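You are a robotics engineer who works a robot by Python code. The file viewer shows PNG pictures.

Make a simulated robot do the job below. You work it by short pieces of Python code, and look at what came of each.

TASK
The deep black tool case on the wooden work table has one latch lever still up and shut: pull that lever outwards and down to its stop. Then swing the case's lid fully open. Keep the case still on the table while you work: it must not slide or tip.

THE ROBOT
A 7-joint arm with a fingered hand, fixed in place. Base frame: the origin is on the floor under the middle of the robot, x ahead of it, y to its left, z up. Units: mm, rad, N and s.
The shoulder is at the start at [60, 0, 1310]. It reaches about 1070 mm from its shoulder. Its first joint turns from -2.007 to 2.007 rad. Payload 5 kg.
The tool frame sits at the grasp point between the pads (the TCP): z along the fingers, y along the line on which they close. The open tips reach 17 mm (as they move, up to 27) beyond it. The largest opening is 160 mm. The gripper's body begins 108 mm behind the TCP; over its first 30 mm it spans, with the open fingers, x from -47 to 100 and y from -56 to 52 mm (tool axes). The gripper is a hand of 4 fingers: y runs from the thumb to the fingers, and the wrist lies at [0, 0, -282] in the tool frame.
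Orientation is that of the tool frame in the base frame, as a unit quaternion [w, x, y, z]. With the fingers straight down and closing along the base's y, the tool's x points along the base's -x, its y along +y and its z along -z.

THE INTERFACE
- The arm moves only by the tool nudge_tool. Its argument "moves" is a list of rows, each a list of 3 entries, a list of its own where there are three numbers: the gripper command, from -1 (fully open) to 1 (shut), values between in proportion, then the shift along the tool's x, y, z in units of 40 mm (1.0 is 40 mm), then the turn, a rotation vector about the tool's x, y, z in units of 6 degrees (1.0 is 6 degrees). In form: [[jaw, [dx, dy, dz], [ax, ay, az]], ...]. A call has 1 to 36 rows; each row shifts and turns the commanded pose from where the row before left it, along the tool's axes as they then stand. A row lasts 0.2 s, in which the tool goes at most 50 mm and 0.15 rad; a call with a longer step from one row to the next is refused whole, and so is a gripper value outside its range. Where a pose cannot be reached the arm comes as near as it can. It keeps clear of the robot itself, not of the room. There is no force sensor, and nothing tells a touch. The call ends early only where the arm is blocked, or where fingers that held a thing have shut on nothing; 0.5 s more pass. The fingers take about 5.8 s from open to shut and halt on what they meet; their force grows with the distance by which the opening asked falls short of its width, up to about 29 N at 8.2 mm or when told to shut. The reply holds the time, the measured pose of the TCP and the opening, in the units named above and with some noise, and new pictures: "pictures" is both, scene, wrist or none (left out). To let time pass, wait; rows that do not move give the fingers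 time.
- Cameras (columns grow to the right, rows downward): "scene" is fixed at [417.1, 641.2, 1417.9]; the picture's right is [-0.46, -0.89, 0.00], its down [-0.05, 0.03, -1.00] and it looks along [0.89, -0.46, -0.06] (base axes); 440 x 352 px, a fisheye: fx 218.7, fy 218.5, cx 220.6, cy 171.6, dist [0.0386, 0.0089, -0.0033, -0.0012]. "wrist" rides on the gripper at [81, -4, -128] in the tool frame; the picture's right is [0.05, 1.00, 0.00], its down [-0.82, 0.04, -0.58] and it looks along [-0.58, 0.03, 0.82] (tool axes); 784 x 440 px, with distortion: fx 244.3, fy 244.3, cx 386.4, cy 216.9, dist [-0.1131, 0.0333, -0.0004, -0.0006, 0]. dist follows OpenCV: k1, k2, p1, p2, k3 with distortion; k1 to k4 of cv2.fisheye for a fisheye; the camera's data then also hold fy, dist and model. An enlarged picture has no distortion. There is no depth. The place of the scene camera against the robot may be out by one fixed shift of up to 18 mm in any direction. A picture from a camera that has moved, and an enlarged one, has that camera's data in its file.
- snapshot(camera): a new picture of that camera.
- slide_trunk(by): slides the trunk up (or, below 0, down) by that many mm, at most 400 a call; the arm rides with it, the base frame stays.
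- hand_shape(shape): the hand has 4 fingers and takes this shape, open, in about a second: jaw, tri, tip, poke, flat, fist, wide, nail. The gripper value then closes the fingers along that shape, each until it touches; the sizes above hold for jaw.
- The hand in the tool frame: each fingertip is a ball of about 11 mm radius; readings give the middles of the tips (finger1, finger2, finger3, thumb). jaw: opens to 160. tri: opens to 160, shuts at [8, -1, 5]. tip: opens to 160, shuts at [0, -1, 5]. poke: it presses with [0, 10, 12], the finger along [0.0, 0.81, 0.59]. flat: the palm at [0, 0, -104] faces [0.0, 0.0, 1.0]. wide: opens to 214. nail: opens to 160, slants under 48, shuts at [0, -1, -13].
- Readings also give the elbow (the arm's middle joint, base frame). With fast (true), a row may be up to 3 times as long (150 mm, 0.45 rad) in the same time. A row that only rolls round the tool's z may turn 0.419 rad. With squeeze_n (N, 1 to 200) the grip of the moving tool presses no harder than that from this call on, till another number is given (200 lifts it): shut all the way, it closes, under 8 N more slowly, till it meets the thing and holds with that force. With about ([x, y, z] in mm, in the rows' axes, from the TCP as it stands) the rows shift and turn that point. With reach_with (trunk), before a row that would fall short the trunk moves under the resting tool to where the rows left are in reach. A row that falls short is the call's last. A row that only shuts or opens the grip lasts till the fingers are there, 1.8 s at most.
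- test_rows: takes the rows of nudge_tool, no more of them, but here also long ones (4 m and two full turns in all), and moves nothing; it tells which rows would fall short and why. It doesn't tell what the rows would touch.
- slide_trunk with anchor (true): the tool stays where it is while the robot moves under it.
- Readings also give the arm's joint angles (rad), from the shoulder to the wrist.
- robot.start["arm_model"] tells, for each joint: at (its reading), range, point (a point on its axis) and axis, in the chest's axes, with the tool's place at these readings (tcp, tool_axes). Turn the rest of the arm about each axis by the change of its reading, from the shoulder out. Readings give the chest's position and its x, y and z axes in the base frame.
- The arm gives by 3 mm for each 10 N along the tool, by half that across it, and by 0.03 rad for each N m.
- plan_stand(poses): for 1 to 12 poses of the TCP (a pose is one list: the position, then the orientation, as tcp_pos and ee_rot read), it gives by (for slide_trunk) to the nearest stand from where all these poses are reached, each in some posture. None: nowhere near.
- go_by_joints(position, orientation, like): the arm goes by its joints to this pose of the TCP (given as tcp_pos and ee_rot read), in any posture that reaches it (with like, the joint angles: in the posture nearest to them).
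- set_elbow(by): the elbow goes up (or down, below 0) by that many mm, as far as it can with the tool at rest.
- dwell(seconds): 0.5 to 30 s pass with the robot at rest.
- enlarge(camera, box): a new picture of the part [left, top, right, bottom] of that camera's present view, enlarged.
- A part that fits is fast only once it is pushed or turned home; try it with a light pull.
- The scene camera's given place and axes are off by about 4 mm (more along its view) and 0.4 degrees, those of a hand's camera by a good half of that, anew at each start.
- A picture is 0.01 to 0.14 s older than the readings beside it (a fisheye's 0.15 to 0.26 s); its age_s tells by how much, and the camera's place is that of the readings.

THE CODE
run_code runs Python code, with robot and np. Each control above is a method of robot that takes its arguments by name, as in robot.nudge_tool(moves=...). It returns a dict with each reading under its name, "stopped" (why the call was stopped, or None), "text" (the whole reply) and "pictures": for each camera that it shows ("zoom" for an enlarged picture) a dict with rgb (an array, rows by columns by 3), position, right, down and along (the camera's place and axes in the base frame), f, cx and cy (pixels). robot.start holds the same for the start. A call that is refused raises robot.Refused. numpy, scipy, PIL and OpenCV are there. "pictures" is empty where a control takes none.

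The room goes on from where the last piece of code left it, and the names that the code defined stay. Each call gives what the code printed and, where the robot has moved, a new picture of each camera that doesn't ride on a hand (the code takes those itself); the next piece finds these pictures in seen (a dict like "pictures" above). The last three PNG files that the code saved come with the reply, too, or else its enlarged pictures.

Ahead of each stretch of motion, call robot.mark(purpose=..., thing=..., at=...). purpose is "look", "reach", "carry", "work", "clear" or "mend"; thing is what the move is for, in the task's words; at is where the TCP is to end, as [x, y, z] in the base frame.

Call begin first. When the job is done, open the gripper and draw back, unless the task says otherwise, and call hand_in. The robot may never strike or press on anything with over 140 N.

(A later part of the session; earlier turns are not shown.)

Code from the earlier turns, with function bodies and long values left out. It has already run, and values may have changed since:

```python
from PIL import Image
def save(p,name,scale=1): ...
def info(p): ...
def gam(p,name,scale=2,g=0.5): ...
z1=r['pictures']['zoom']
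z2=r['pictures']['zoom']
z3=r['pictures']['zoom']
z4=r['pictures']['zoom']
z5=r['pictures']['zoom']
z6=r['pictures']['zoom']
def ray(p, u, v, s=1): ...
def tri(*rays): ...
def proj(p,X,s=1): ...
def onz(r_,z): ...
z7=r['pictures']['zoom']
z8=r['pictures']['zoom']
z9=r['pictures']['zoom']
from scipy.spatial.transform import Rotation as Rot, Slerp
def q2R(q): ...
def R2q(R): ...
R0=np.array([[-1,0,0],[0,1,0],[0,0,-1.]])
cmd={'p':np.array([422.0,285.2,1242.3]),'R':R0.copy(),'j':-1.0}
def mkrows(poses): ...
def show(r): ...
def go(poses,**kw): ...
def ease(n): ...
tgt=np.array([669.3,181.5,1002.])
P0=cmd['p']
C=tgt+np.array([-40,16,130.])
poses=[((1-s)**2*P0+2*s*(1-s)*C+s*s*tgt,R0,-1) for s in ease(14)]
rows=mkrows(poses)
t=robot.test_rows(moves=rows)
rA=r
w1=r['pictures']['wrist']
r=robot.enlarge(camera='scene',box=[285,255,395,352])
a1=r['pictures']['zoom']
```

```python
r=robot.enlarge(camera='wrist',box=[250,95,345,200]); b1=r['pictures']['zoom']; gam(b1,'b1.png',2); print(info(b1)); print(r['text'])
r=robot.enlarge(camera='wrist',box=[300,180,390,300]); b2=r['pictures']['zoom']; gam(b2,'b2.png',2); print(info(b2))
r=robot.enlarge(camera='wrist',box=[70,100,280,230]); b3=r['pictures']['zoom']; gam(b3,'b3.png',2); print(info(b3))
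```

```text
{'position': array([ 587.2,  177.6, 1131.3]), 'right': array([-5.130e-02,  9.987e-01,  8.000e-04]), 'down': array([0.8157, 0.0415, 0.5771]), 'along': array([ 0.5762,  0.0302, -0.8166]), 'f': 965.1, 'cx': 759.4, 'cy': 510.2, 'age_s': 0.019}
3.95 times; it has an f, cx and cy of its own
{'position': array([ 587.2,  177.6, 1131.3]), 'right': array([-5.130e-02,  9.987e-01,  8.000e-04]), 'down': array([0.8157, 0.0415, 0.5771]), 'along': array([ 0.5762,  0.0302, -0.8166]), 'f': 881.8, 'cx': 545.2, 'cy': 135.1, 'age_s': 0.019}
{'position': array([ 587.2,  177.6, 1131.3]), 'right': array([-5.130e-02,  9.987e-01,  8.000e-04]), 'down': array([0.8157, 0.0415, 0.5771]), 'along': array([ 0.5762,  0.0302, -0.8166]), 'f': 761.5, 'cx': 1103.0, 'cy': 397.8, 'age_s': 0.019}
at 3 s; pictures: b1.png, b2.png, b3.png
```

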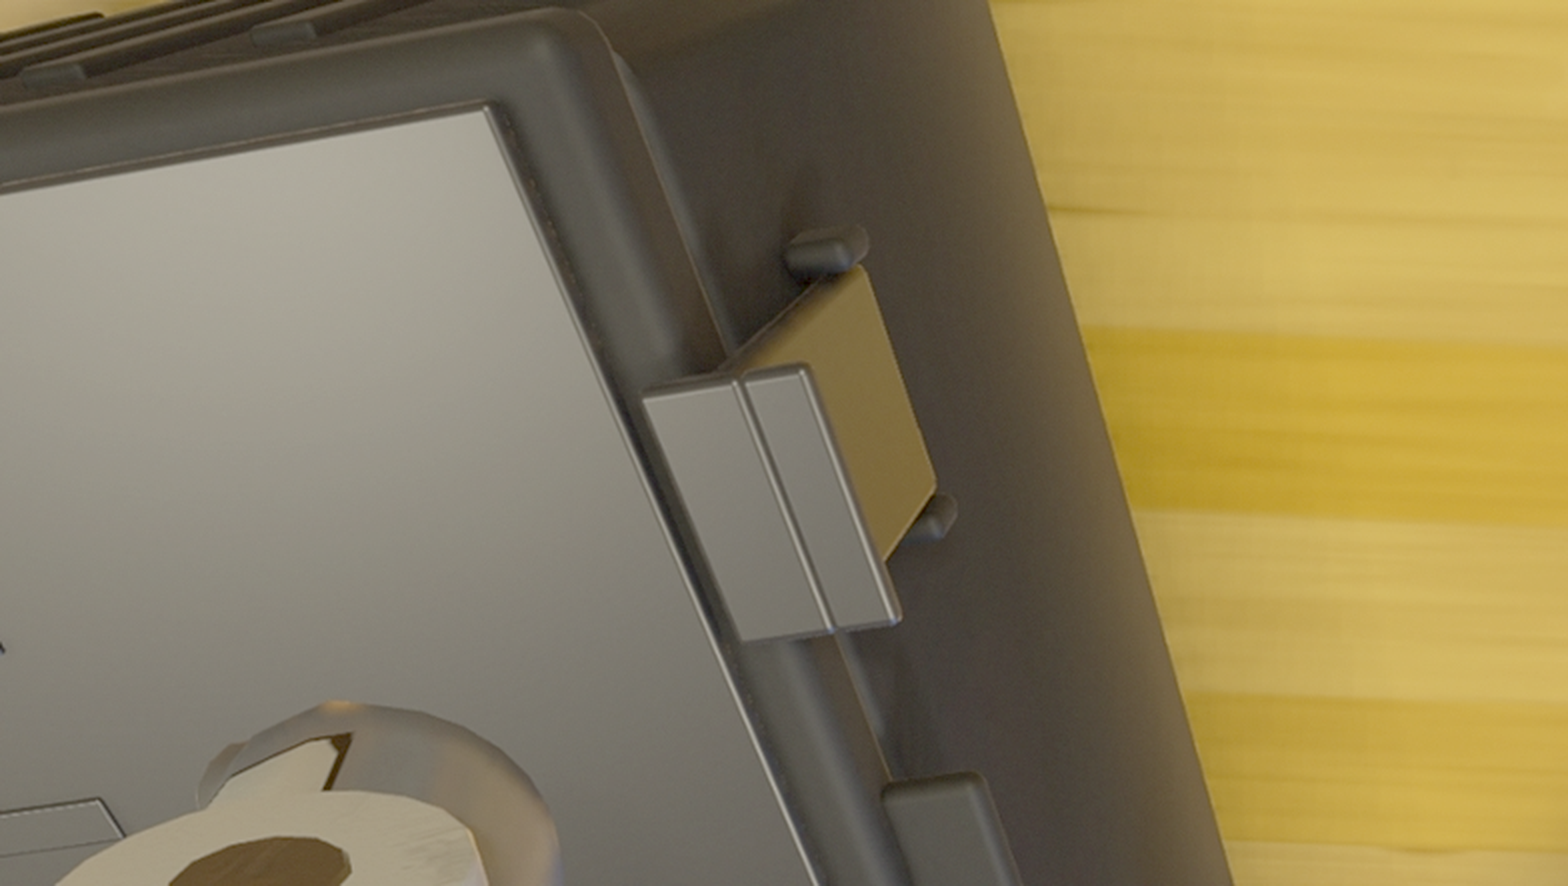

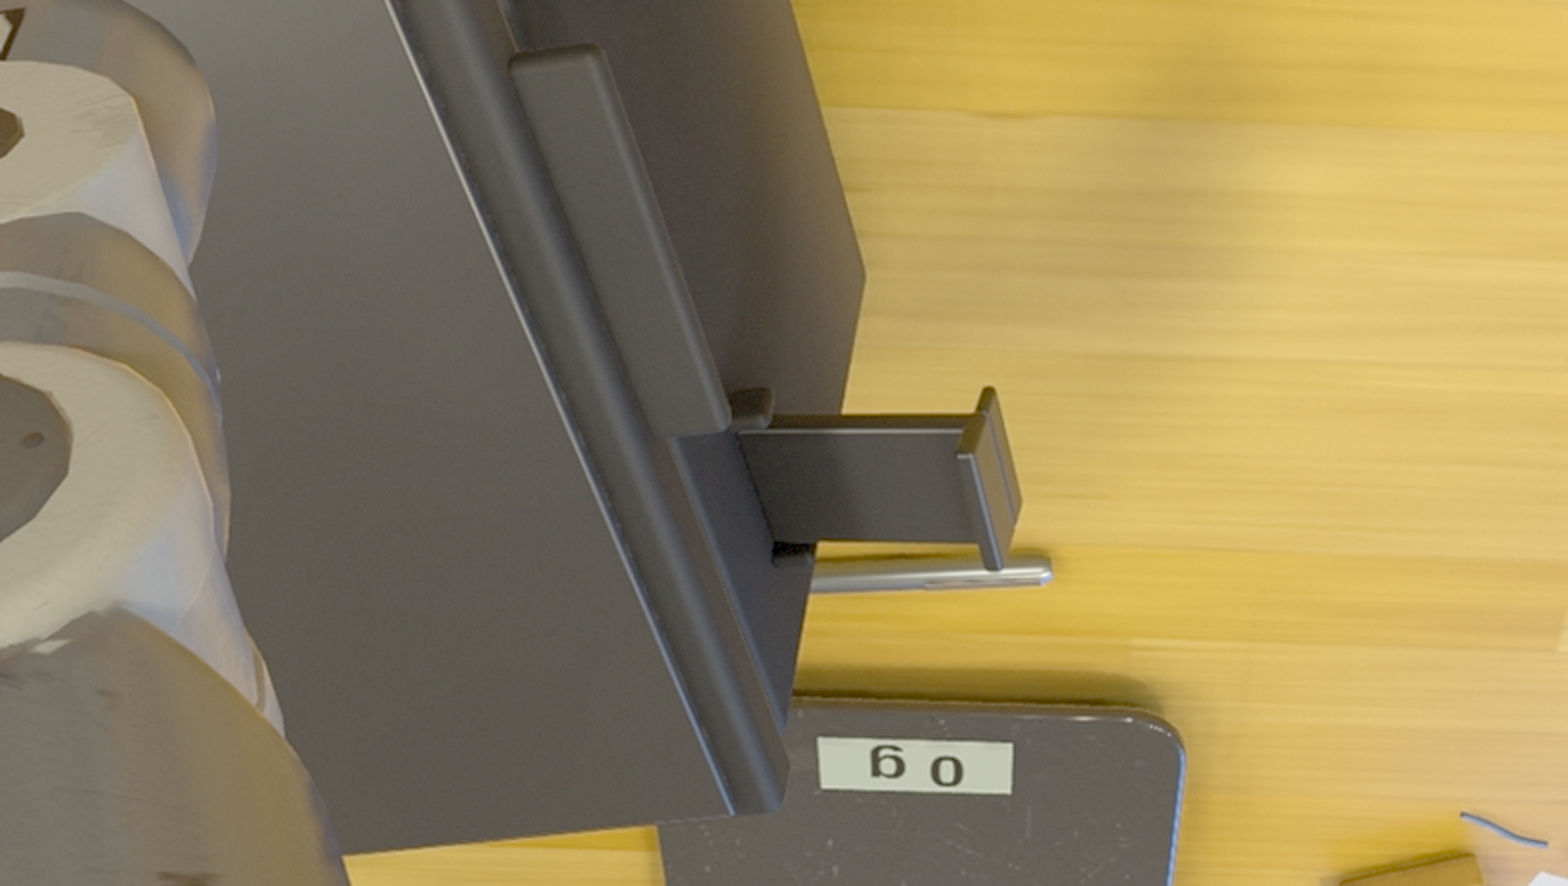

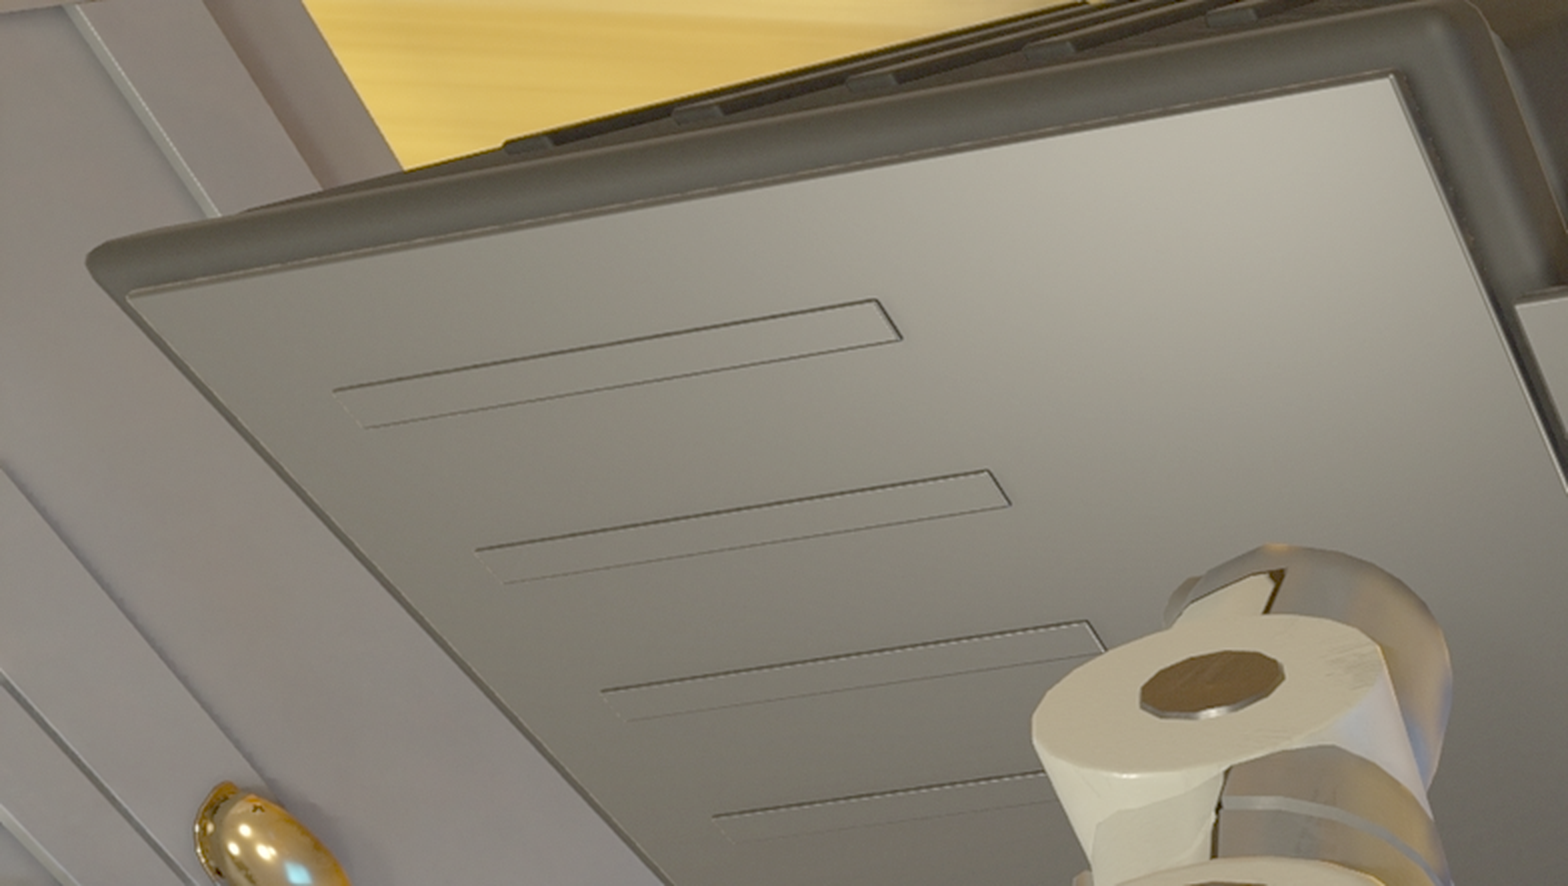

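```python
from scipy.optimize import least_squares
views={'z1':(z1,2.5,'S'),'z3':(z3,2,'S'),'z6':(z6,2,'S'),'z9':(z9,2.5,'S'),'z2':(z2,2,'W0'),'z4':(z4,2,'W0'),'z5':(z5,2,'W0'),'b1':(b1,2,'W1'),'b2':(b2,2,'W1'),'b3':(b3,2,'W1')}
obs={
'top_fn':[('z3',692,443),('z4',445,208),('b1',486,109)],
'top_ff':[('z6',211,97),('z5',697,772),('b2',733,814)],
'top_bn':[('z1',800,360),('b3',128,297)],
'hook_in':[('z3',517,338),('z4',569,416),('b1',643,399)],
'hook_if':[('z3',362,241),('z4',652,608),('b1',742,642)],
'tab_on':[('z3',492,389),('z4',718,396),('b1',805,369)],
'tab_of':[('z3',332,289),('z4',801,586),('b1',897,621)],
'plate_bn':[('z3',492,576),('z4',768,196),('b1',862,265)],
'plate_bf':[('z3',334,467),('z4',845,382),('b1',936,485)],
'lug_n':[('z3',513,566),('z4',733,192),('b1',827,252)],
'lip_on':[('z3',203,236),('z4',884,710),('b1',978,783)],
'lip_of':[('z6',547,425),('z5',667,293),('b2',724,428)],
'lip_in':[('z3',220,207),('z4',789,719),('b1',886,795)],
'o_hook_in':[('z6',331,511),('z5',984,320),('b2',974,456)],
'o_hook_if':[('z6',197,414),('z5',1041,459),('b2',1001,566)],
'o_tab_on':[('z6',320,611),('z5',1026,231),('b2',994,390)],
'o_lug_n':[('z6',444,489),('z5',717,257),('b2',750,408)],
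'lcd1':[('z9',824,511),('z5',913,725),('b2',818,738)] if False else [('z5',913,725),('b2',818,738),('z9',842,534)],
'lcd2':[('z5',1226,734),('b2',1012,743),('z9',779,564)],
'rib1':[('z3',694,163),('b3',877,299)],
'rib2':[('z3',562,91),('b3',988,470)],
}
def cam_adj(p,dp,dr):
    Rr=Rot.from_rotvec(dr).as_matrix(); q=dict(p)
    q['position']=p['position']+dp
    for k in('right','down','along'): q[k]=Rr@p[k]
    return q
names=list(obs)
X0=np.array([tri(*[ray(views[v][0],u,w,views[v][1]) for v,u,w in obs[k]])[0] for k in names])
def unpack(x):
    c={'S':(x[0:3],x[3:6]),'W0':(x[6:9]+x[12:15],x[9:12]+x[15:18]),'W1':(x[6:9]+x[18:21],x[9:12]+x[21:24])}
    return c,dict(zip(names,x[24:].reshape(-1,3)))
def res(x):
    c,X=unpack(x); out=[]
    for k in names:
        for v,u,w in obs[k]:
            p,s,g=views[v]; sig=6 if 'lug' in k or 'lip' in k else 2
            out+=list((proj(cam_adj(p,*c[g]),X[k],s)-[u,w])/sig)
    out+=list(x[0:3]/9)+list(x[3:6]/np.radians(.3))+list(x[6:9]/1.6)+list(x[9:12]/np.radians(.18))
    out+=list(x[12:15]/.4)+list(x[15:18]/.001)+list(x[18:21]/.4)+list(x[21:24]/.001)
    out+=[(X['top_fn'][2]-X['top_ff'][2])/.3,(X['top_fn'][2]-X['top_bn'][2])/.5,(X['hook_in'][2]-X['hook_if'][2])/.2,(X['tab_on'][2]-X['tab_of'][2])/.2]
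    out+=[((X['top_ff']-X['top_fn'])@(X['top_bn']-X['top_fn']))/237/.3]
    return np.array(out)
sol=least_squares(res,np.r_[np.zeros(24),X0.ravel()],x_scale='jac')
cams,X=unpack(sol.x); print(sol.cost,len(sol.fun)-len(sol.x))
for k,v in cams.items(): print(k,v[0].round(1),np.degrees(v[1]).round(2))
U=X['top_ff']-X['top_fn']; U[2]=0; U/=np.linalg.norm(U); N=np.array([-U[1],U[0],0]); EZ=np.array([0,0,1.])
O=X['top_fn'].copy(); O[2]=0
print(O,np.degrees(np.arctan2(U[1],U[0])))
def toC(p): d=np.array(p)-O; return np.array([d@U,d@N,d[2]])
def fromC(u,n,z): return O+u*U+n*N+z*EZ
for k in names: print(k,X[k].round(1),toC(X[k]).round(1))
# overlay of the thumb ball
from PIL import ImageDraw
def tips(r):
    return np.array(r['tcp_pos'])+np.array(r['fingertips'])@q2R(r['ee_rot']).T
def ball(dr,p,c,s,rad=11,col=(255,0,0)):
    d=c-p['position']; L=np.linalg.norm(d); d=d/L
    a=np.cross(d,[0.3,0.2,1]);a/=np.linalg.norm(a);b=np.cross(d,a)
    pts=[tuple(proj(p,c+rad*(a*np.cos(t)+b*np.sin(t)),s)) for t in np.linspace(0,2*np.pi,50)]
    dr.line(pts,fill=col,width=1)
def overlay(p,g,r,name,s=2,gm=0.5):
    a=(255*(p['rgb']/255.)**gm).astype(np.uint8); im=Image.fromarray(a); im=im.resize((int(im.width*s),int(im.height*s)),Image.LANCZOS)
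    d=ImageDraw.Draw(im); q=cam_adj(p,*cams[g]) if g else p
    for c in tips(r): ball(d,q,c,s)
    im.save(name)
rr=robot.enlarge(camera='scene',box=[322,290,362,330]); a2=rr['pictures']['zoom']; overlay(a2,'S',rA,'a2.png')
rr=robot.enlarge(camera='wrist',box=[195,165,285,235]); b4=rr['pictures']['zoom']; overlay(b4,'W1',rA,'b4.png')
rr=robot.enlarge(camera='wrist',box=[480,135,600,255]); b5=rr['pictures']['zoom']; overlay(b5,'W1',rA,'b5.png')
print(toC(tips(rA)[3]))
```

```text
18.67665744470844 62
S [-3.2  2.9 -7.8] [-0.18  0.14  0.13]
W0 [-0.  -0.2  0.2] [-0.04  0.17 -0.27]
W1 [0.2 0.1 0.3] [-0.03  0.12 -0.23]
[628.22233744  77.38425378   0.        ] 11.515559916320111
top_fn [628.2  77.4 923.4] [  0.    0.  923.4]
top_ff [859.  124.4 923.4] [235.5   0.  923.4]
top_bn [ 664.4 -101.3  923.3] [-2.000e-01 -1.823e+02  9.233e+02]
hook_in [655.8  87.5 925.3] [ 29.    4.4 925.3]
hook_if [683.6  92.8 925.3] [ 57.4   4.  925.3]
tab_on [651.9 105.4 925.4] [ 28.8  22.7 925.4]
tab_of [679.9 111.2 925.4] [ 57.4  22.8 925.4]
plate_bn [653.1  98.2 878.7] [ 28.6  15.4 878.7]
plate_bf [681.5 103.9 878.4] [ 57.5  15.3 878.4]
lug_n [651.   95.  881.5] [ 25.8  12.7 881.5]
lip_on [705.1 115.7 917.3] [ 82.9  22.2 917.3]
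lip_of [772.5 128.1 915.9] [151.4  20.9 915.9]
lip_in [708.3 103.2 915.8] [ 83.6   9.3 915.8]
o_hook_in [790.6 166.9 899.7] [177.   55.3 899.7]
o_hook_if [818.7 172.4 898.7] [205.6  55.1 898.7]
o_tab_on [790.5 169.7 880.8] [177.4  58.  880.8]
o_lug_n [796.9 124.9 881.7] [174.8  12.9 881.7]
lcd1 [1020.4  114.   770.6] [391.6 -42.4 770.6]
lcd2 [1021.1  173.9  769.6] [404.2  16.1 769.6]
rib1 [658.9   2.5 926.1] [ 15.2 -79.5 926.1]
rib2 [683.8   6.4 924.9] [ 40.2 -80.7 924.9]
[ 41.15220299   2.8580725  998.9998244 ]
at 3 s; pictures: a2.png, b4.png, b5.png
```

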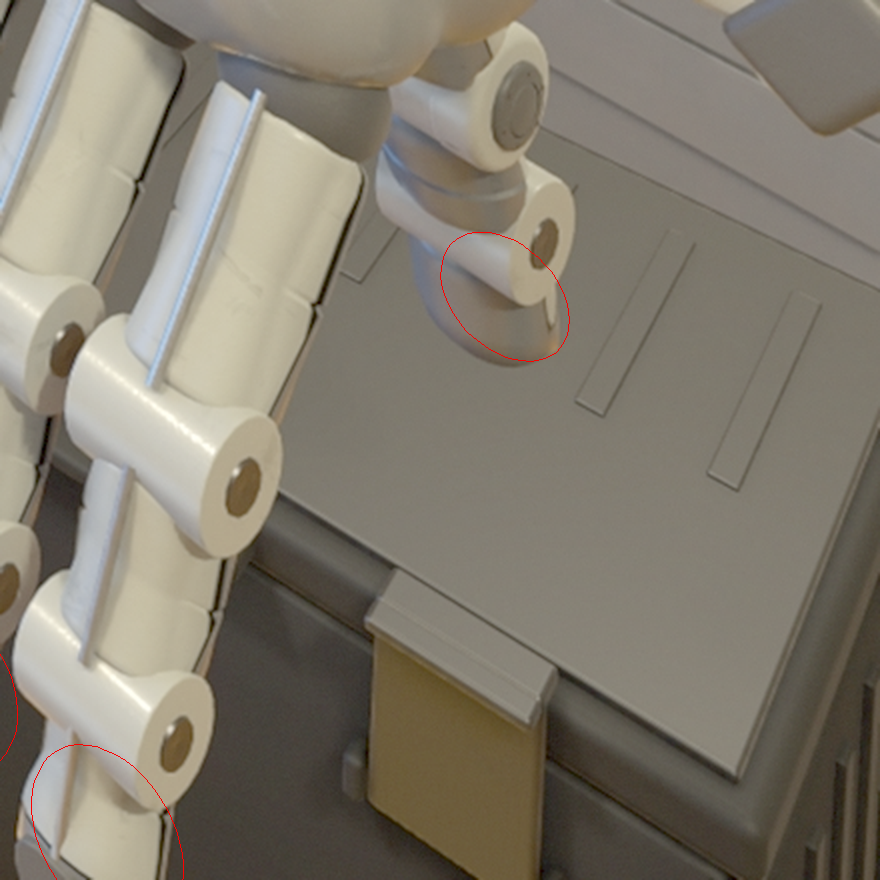

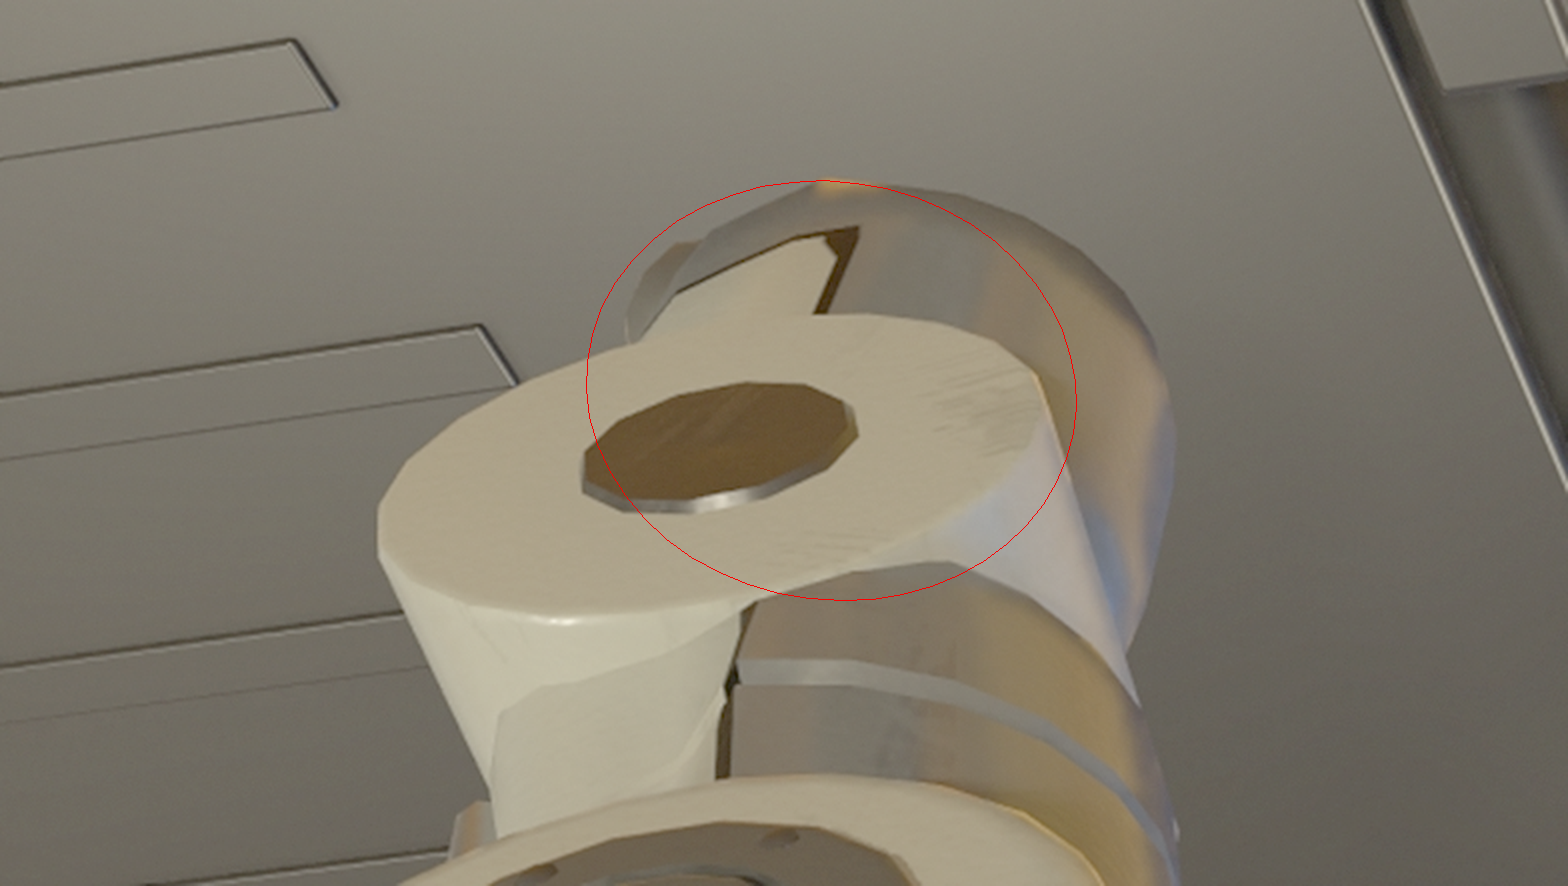

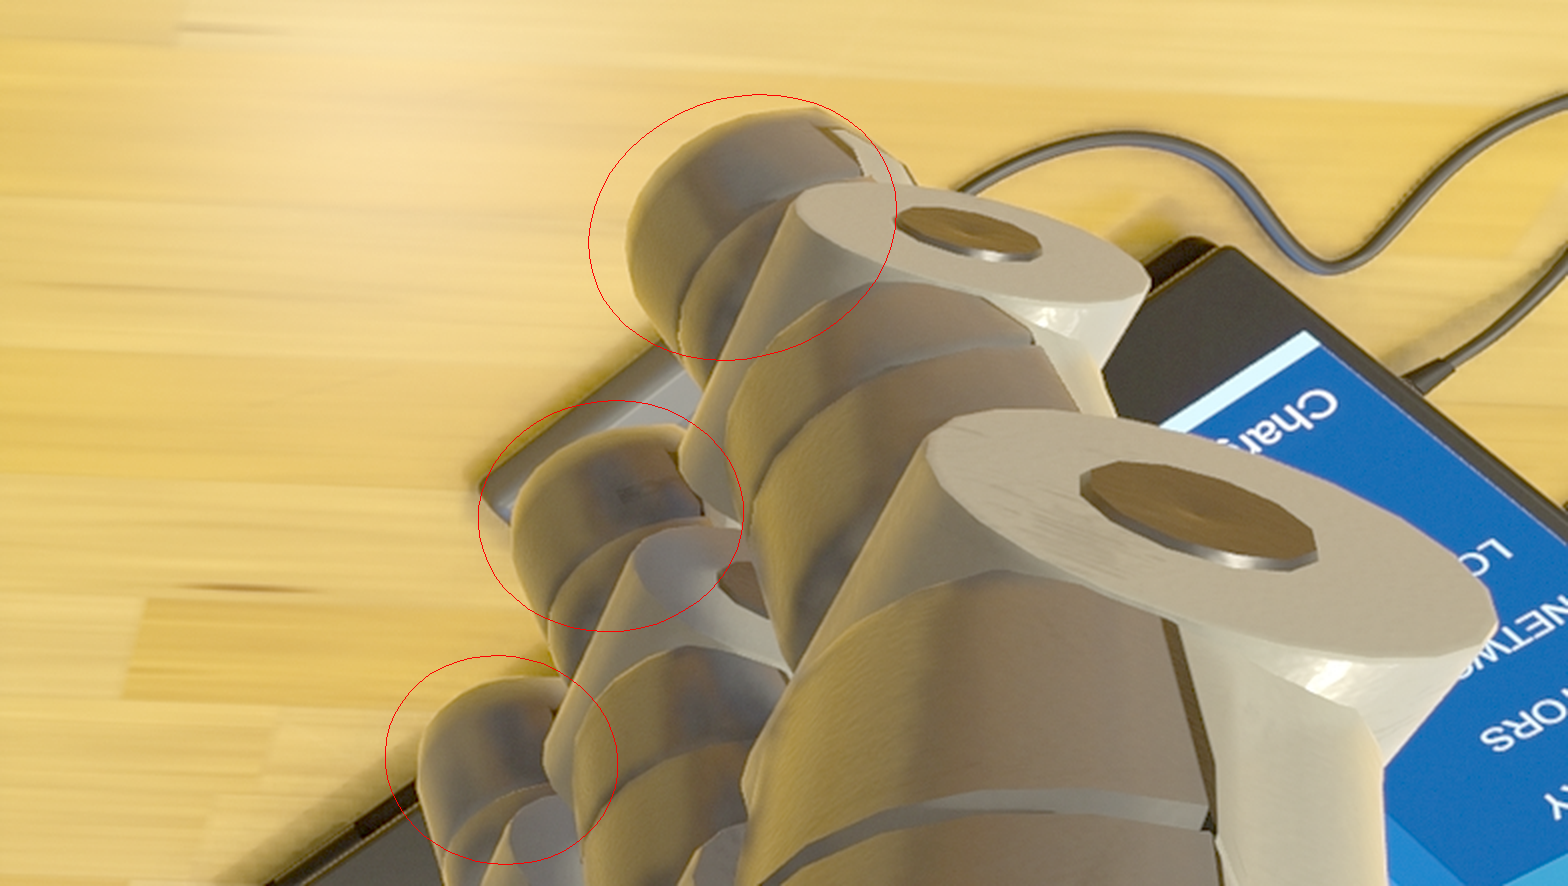

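```python
views.update({'b4':(b4,2,'W1'),'b5':(b5,2,'W1'),'a2':(a2,2,'S'),'a1':(a1,2.5,'S')})
obs['pin_t']=[('b4',720,443),('a2',545,243)]
obs['pin_f1d']=[('b5',968,230),('a2',177,745)]
obs['pin_f1m']=[('b5',1199,510),('a2',243,488)]
sil=[('b4',3,[(900,185),(970,197),(1050,235),(1120,292),(1160,370),(1175,440)]),
('b5',0,[(740,115),(680,148),(640,195),(626,250)]),('b5',1,[(590,432),(540,465),(513,520)]),('b5',2,[(470,686),(432,718),(418,765)]),
('a2',3,[(515,365),(470,352),(435,320),(415,275)])]
names=list(obs)
X0=np.array([tri(*[ray(views[v][0],u,w,views[v][1]) for v,u,w in obs[k]])[0] for k in names])
for label,T in [('read',np.array([[30,89.9,6.5],[0,89.9,6.9],[-30,89.9,6.7],[0,-92.5,4.7]])),('nom',np.array([[30,91,6],[0,91,6],[-30,91,6],[0,-93,4.]]))]:
    TP=np.array(rA['tcp_pos'])+T@q2R(rA['ee_rot']).T
    def res2(y):
        x=y[2:]; c,_=unpack(x); out=[(y[0]-10.8)/.5,(y[1]-12.6)/.5]
        for v,i,pts in sil:
            p,s,g=views[v]; q=cam_adj(p,*c[g])
            for uv in pts:
                o,d=ray(q,*uv,s); out.append((np.linalg.norm(np.cross(TP[i]-o,d))-(y[1] if i==3 else y[0]))/.6)
        return np.r_[res(x),out]
    sol=least_squares(res2,np.r_[11,12.5,np.zeros(24),X0.ravel()],x_scale='jac')
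    c_,X_=unpack(sol.x[2:]); print(label,sol.cost,sol.x[:2],sol.fun[-20:].round(1))
    for k,v in c_.items(): print(k,v[0].round(1),np.degrees(v[1]).round(2))
    print(X_['top_fn'],X_['hook_in'])
    if label=='read': cams,X=c_,X_
U=X['top_ff']-X['top_fn']; U[2]=0; U/=np.linalg.norm(U); N=np.array([-U[1],U[0],0]); O=X['top_fn'].copy(); O[2]=0
for k in names: print(k,X[k].round(1),toC(X[k]).round(1))
for k in ['pin_t','pin_f1d','pin_f1m']: print(k,((X[k]-rA['tcp_pos'])@q2R(rA['ee_rot'])).round(1))
rr=robot.enlarge(camera='scene',box=[328,308,350,330]); a3=rr['pictures']['zoom']; gam(a3,'a3.png',2.5); print(info(a3))
```

```text
read 21.919934924837545 [10.73866895 12.67815628] [-0.   0.  -0.1  0.2 -0.   0.4  0.3  0.2  0.1 -0.1 -0.1 -0.2 -0.4  0.
  0.2 -0.1 -0.5 -0.1  0.1  0.3]
S [-4.1 -0.1 -9.3] [-0.19  0.13  0.07]
W0 [-1.1 -3.  -0.7] [-0.06  0.2  -0.34]
W1 [-1.  -3.  -0.7] [-0.07  0.17 -0.31]
[626.74783149  74.05038797 922.18852078] [654.36224111  84.06694013 924.03514925]
nom 22.246281345574353 [10.98492853 12.79992735] [-0.1  0.  -0.   0.4  0.3  0.7  0.3  0.1  0.1 -0.2 -0.   0.1 -0.1 -0.2
  0.3  0.1 -0.7 -0.3 -0.1  0.1]
S [-4.3  0.5 -8.2] [-0.22  0.13  0.05]
W0 [-1.6 -2.8  0.6] [-0.05  0.2  -0.33]
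W1 [-1.4 -2.8  0.8] [-0.06  0.17 -0.3 ]
[626.3718898   74.28468741 923.50162927] [654.01671855  84.28131506 925.29643268]
top_fn [626.7  74.1 922.2] [  0.    0.  922.2]
top_ff [857.6 120.8 922.2] [235.5   0.  922.2]
top_bn [ 662.8 -105.1  922.1] [-2.000e-01 -1.828e+02  9.221e+02]
hook_in [654.4  84.1 924. ] [ 29.1   4.3 924. ]
hook_if [682.3  89.4 924. ] [ 57.4   4.  924. ]
tab_on [650.5 102.  924.1] [ 28.8  22.7 924.1]
tab_of [678.6 107.8 924.1] [ 57.5  22.8 924.1]
plate_bn [651.7  94.9 877.4] [ 28.6  15.4 877.4]
plate_bf [680.  100.5 877.1] [ 57.5  15.3 877.1]
lug_n [649.5  91.6 880.3] [ 25.8  12.7 880.3]
lip_on [703.7 112.3 916. ] [ 83.   22.2 916. ]
lip_of [771.  124.6 914.7] [151.4  20.9 914.7]
lip_in [706.9  99.8 914.6] [ 83.6   9.3 914.6]
o_hook_in [789.2 163.4 898.5] [177.   55.3 898.5]
o_hook_if [817.3 168.9 897.5] [205.6  55.1 897.5]
o_tab_on [789.1 166.2 879.6] [177.4  58.  879.6]
o_lug_n [795.5 121.4 880.5] [174.8  12.9 880.5]
lcd1 [1019.1  110.1  769.1] [391.7 -42.6 769.1]
lcd2 [1019.8  170.   768.1] [404.3  16.  768.1]
rib1 [657.6  -1.4 924.4] [ 15.2 -80.  924.4]
rib2 [682.4   2.5 923.4] [ 40.4 -81.1 923.4]
pin_t [ 655.    95.2 1021.8] [  31.9   15.1 1021.8]
pin_f1d [ 626.7  266.3 1021.8] [  38.2  188.4 1021.8]
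pin_f1m [ 626.1  252.2 1060.7] [  34.7  174.8 1060.7]
pin_t [ 13.  -85.7 -18.1]
pin_f1d [ 40.9  85.5 -18.1]
pin_f1m [ 41.7  71.4 -56.9]
{'position': array([ 417.1,  641.2, 1417.9]), 'right': array([-0.4568, -0.8896,  0.    ]), 'down': array([-0.0512,  0.0263, -0.9983]), 'along': array([ 0.8881, -0.456 , -0.0575]), 'f': 1641.4, 'cx': -935.9, 'cy': -1218.6, 'age_s': 0.187}
at 3 s; pictures: a3.png
```

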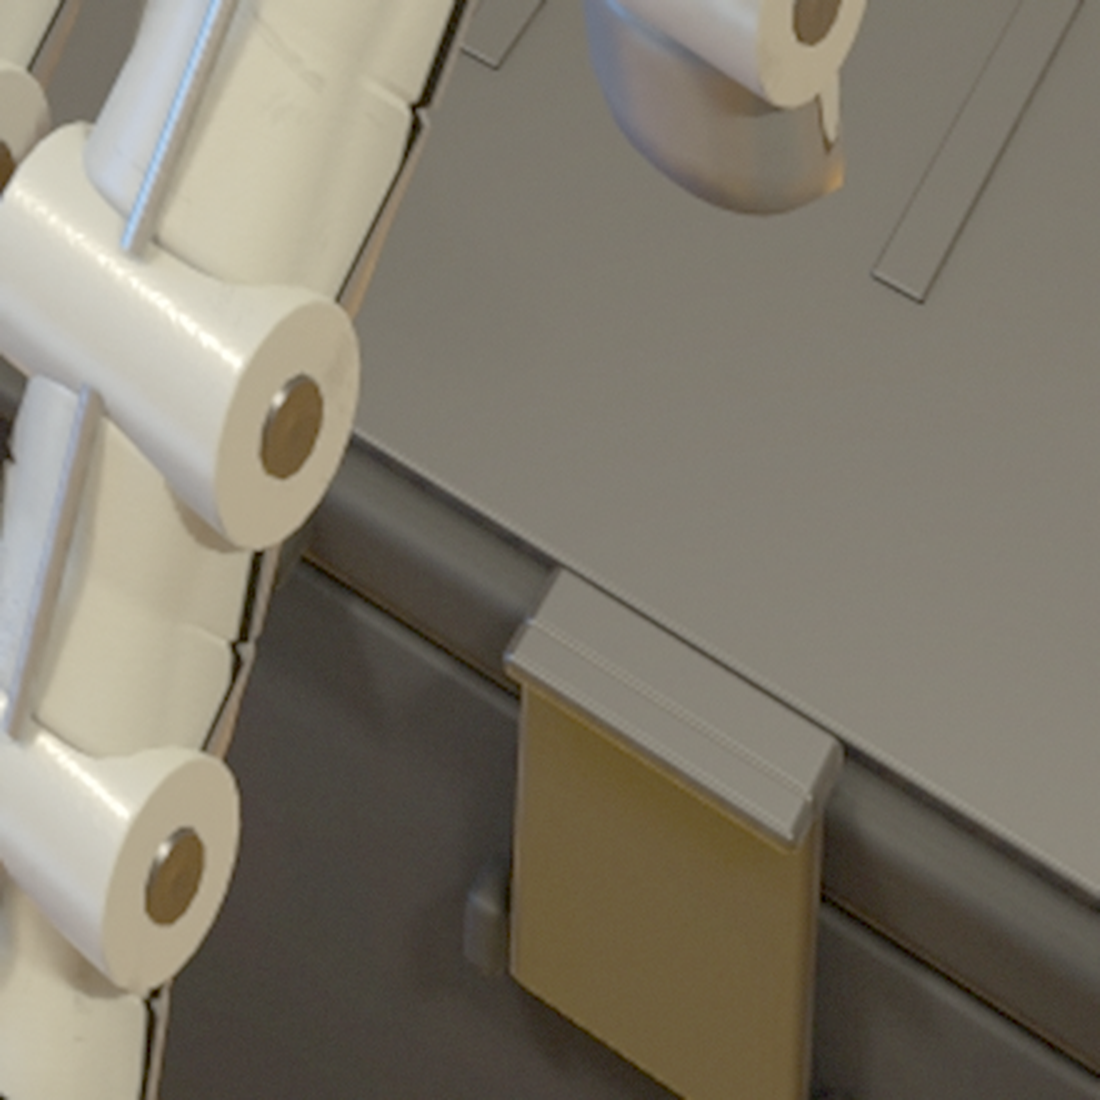

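```python
TH=np.array([0,-92.5,4.7])
def tcp_for(c,R,off): return fromC(*c)-R@off
err=np.array([-1.0,-0.4,1.2])
tgt=tcp_for((43.2,-0.5,935.9),R0,TH)-err
P0=cmd['p']; C=tgt+np.array([0,0,30.])
ss=1-(1-ease(8))**1.4
poses=[((1-s)**2*P0+2*s*(1-s)*C+s*s*tgt,R0,-1) for s in ss]
robot.mark(purpose='reach',thing='latch lever',at=[float(x) for x in tgt])
r=go(poses); rB=r; print('thumb',toC(tips(r)[3]))
def wcam(p,r):
    # wrist camera corrected with the offset found (given in the axes of R0)
    M=q2R(r['ee_rot'])@R0.T
    return cam_adj(p,M@cams['W1'][0],M@cams['W1'][1])
def scam(p): return cam_adj(p,*cams['S'])
def ov(q,r,name,s=2,pts=(),gm=0.5,lines=()):
    a=(255*(q['rgb']/255.)**gm).astype(np.uint8); im=Image.fromarray(a); im=im.resize((int(im.width*s),int(im.height*s)),Image.LANCZOS)
    d=ImageDraw.Draw(im)
    if r is not None:
        for i,c in enumerate(tips(r)): ball(d,q,c,s,12.7 if i==3 else 10.8)
    for P in pts:
        x,y=proj(q,P,s); d.ellipse([x-3,y-3,x+3,y+3],outline=(0,255,0))
    for L in lines: d.line([tuple(proj(q,P,s)) for P in L],fill=(0,255,255),width=1)
    im.save(name)
ref=[X[k] for k in ['top_fn','top_ff','top_bn','hook_in','hook_if','tab_on','tab_of','plate_bn','plate_bf','lug_n','lip_on','lip_of','o_hook_in']]
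c1=wcam(robot.enlarge(camera='wrist',box=[195,125,335,245])['pictures']['zoom'],r); ov(c1,r,'c1.png',2,ref)
c2=scam(robot.enlarge(camera='scene',box=[322,308,358,344])['pictures']['zoom']); ov(c2,r,'c2.png',2,ref)
```

```text
stopped None
t 5.1
tcp_pos [670.2, 175.0, 940.9]
ee_rot [0.0, -0.001, 1.0, 0.0]
finger_gap 160.4
fingertips [[29.5, 90.0, 5.8], [0.4, 90.0, 6.3], [-29.7, 89.6, 6.0], [0.0, -92.5, 4.7]]
joint angles [-0.248, 0.986, 0.047, 1.431, -0.281, 0.846, -1.473]
elbow [392.9, 86.6, 1486.9]
chest position [-1.4, 0.0, 1308.0]
cmd [670.2 175.  939.4] err [ 0.  -0.   1.5] [0.   0.   0.11]
thumb [ 4.44460732e+01 -3.84842262e-01  9.36200000e+02]
at 5 s; pictures: scene, c1.png, c2.png
```

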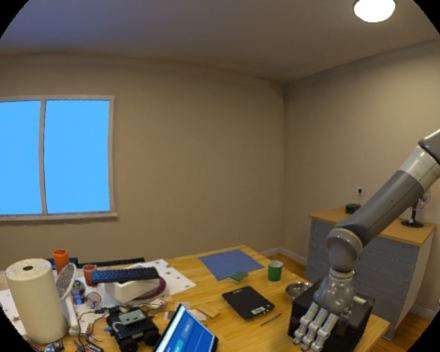

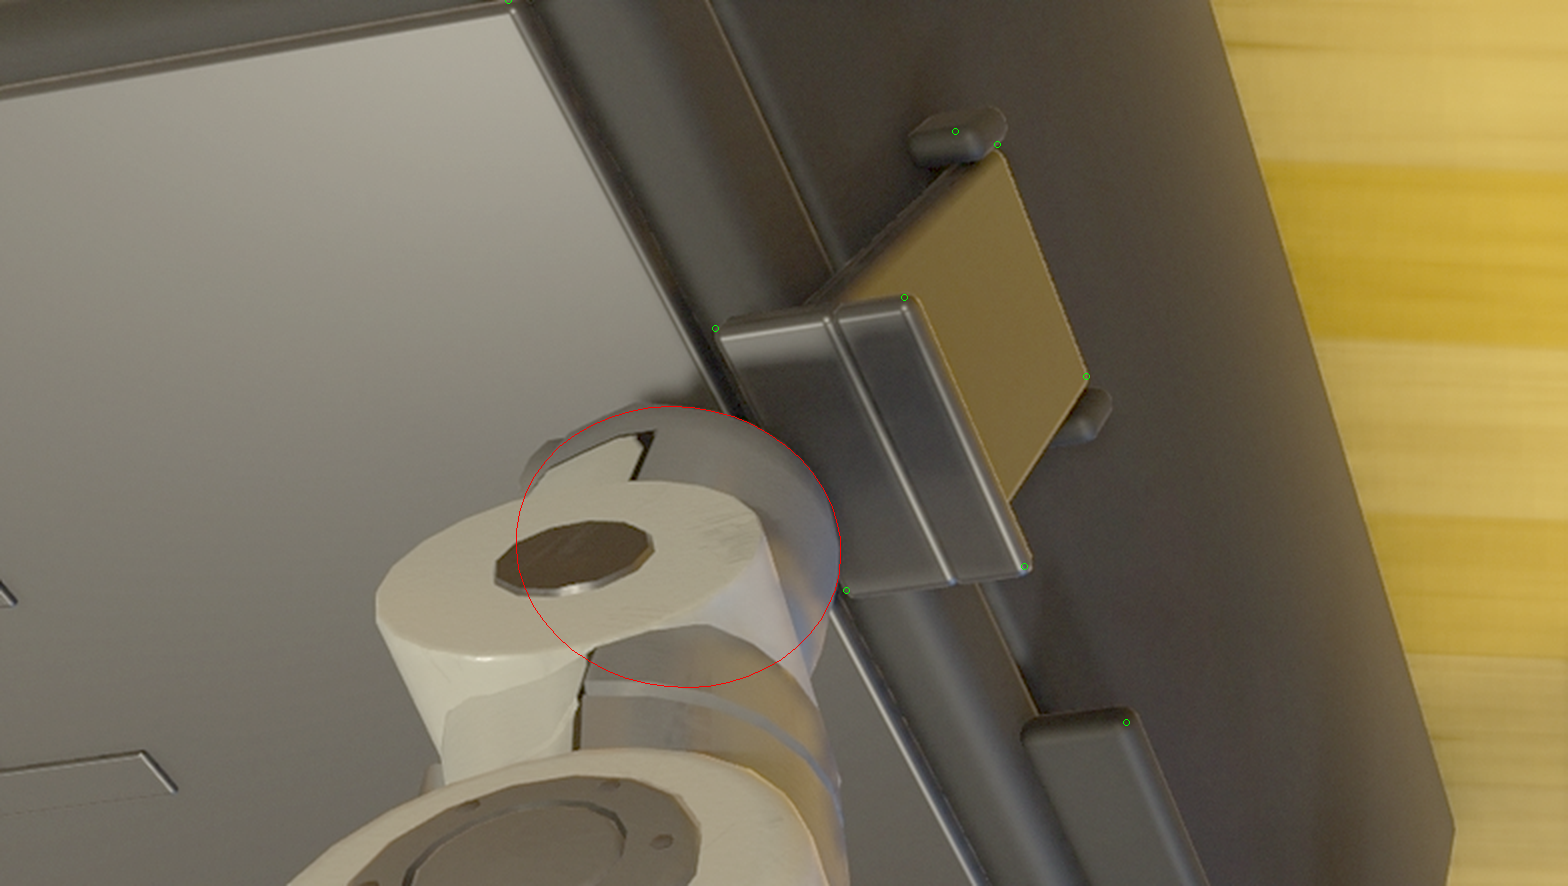

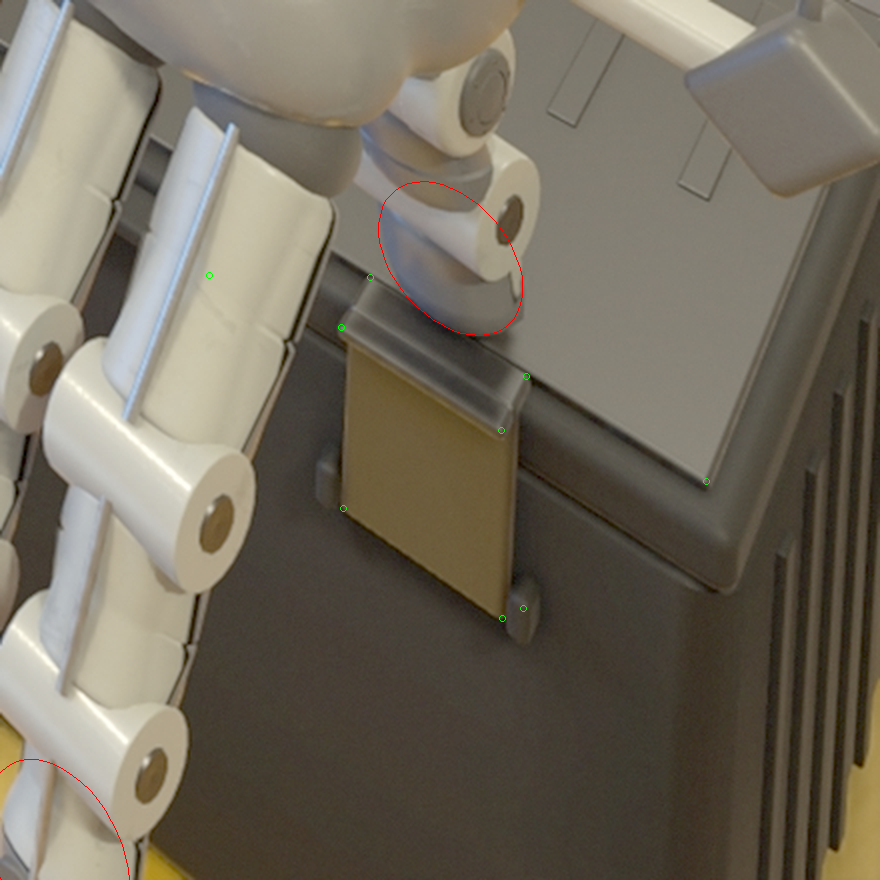

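```python
err=np.array([0,0,1.5])
path=[(0.0,934.8),(0.8,933.7),(2.5,933.4),(4.5,933.5),(6.5,933.7),(8.5,933.9),(10.5,934.0)]
poses=[(tcp_for((44.4,n,z),R0,TH)-err,R0,-1) for n,z in path]
robot.mark(purpose='work',thing='latch lever',at=[float(x) for x in tcp_for((44.4,49,907),R0,TH)])
r=go(poses); rC=r; print('thumb',toC(tips(r)[3]).round(1))
c1=wcam(robot.enlarge(camera='wrist',box=[185,115,335,245])['pictures']['zoom'],r); ov(c1,r,'c1.png',2,ref)
c2=scam(robot.enlarge(camera='scene',box=[322,308,358,344])['pictures']['zoom']); ov(c2,r,'c2.png',2,ref)
```

```text
stopped None
t 6.9
tcp_pos [668.2, 185.0, 938.6]
ee_rot [0.0, 0.0, 1.0, -0.005]
finger_gap 159.8
fingertips [[29.5, 90.0, 5.8], [0.4, 90.0, 6.3], [-29.7, 89.6, 6.0], [0.5, -92.6, 4.7]]
joint angles [-0.274, 0.991, 0.04, 1.424, -0.286, 0.85, -1.45]
elbow [390.9, 95.2, 1485.9]
chest position [-1.6, -0.1, 1308.0]
cmd [668.2 185.7 937.2] err [ 0.  -0.7  1.4] [-0.57  0.    0.  ]
thumb [ 43.8   9.8 934.8]
at 7 s; pictures: scene, c1.png, c2.png
```

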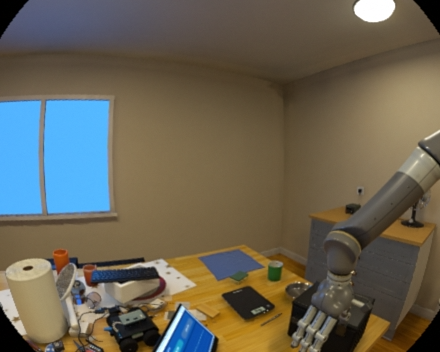

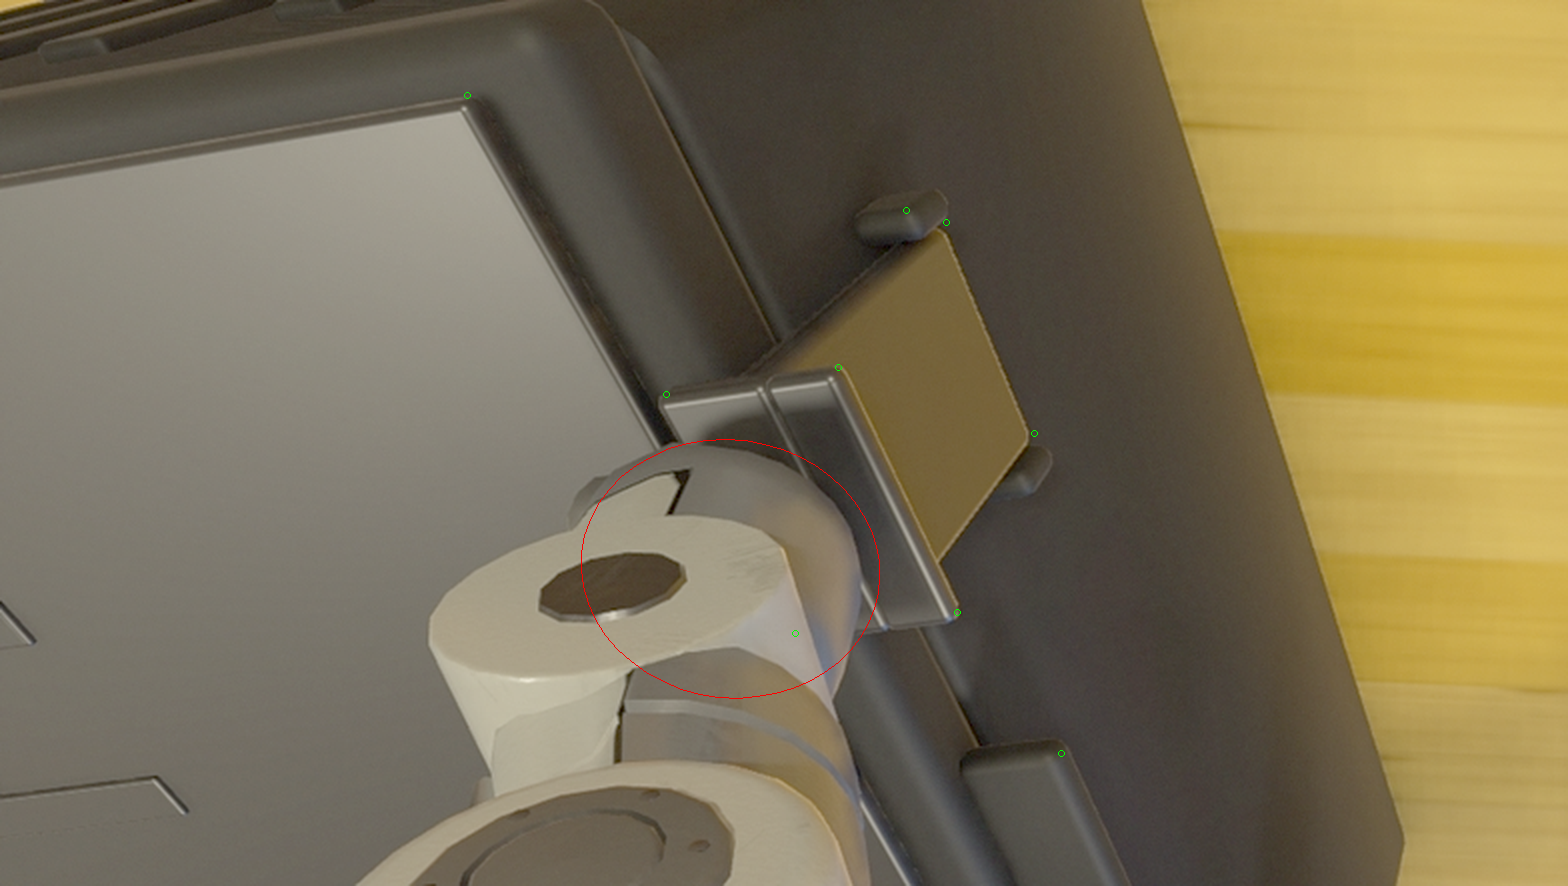

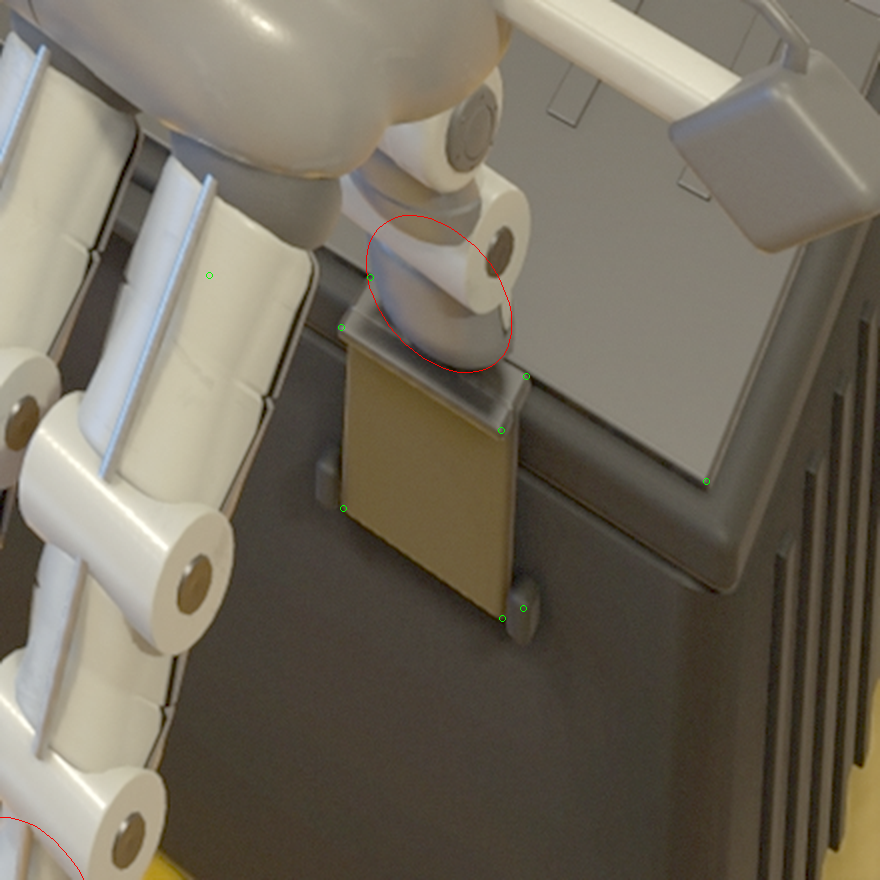

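```python
path=[(10.9,932.5),(11.7,931.0),(13.5,930.2),(15.8,930.0),(18.2,929.8),(20.5,929.5)]
poses=[(tcp_for((44.4,n,z),R0,TH)-err,R0,-1) for n,z in path]
r=go(poses); rD=r; print('thumb',toC(tips(r)[3]).round(1))
c1=wcam(robot.enlarge(camera='wrist',box=[175,115,325,245])['pictures']['zoom'],r); ov(c1,r,'c1.png',2,ref)
c2=scam(robot.enlarge(camera='scene',box=[322,308,358,344])['pictures']['zoom']); ov(c2,r,'c2.png',2,ref)
```

```text
stopped None
t 8.4
tcp_pos [665.2, 195.5, 937.1]
ee_rot [0.001, -0.001, 1.0, -0.01]
finger_gap 160.2
fingertips [[29.5, 90.0, 5.8], [0.4, 90.0, 6.3], [-29.7, 89.6, 6.0], [0.5, -92.6, 4.7]]
joint angles [-0.3, 0.998, 0.031, 1.415, -0.293, 0.855, -1.426]
elbow [390.1, 103.3, 1482.6]
chest position [-1.9, 0.1, 1308.0]
cmd [666.2 195.5 932.7] err [-1.   0.   4.4] [-1.15 -0.11  0.11]
thumb [ 43.1  20.6 934.3]
at 9 s; pictures: scene, c1.png, c2.png
```

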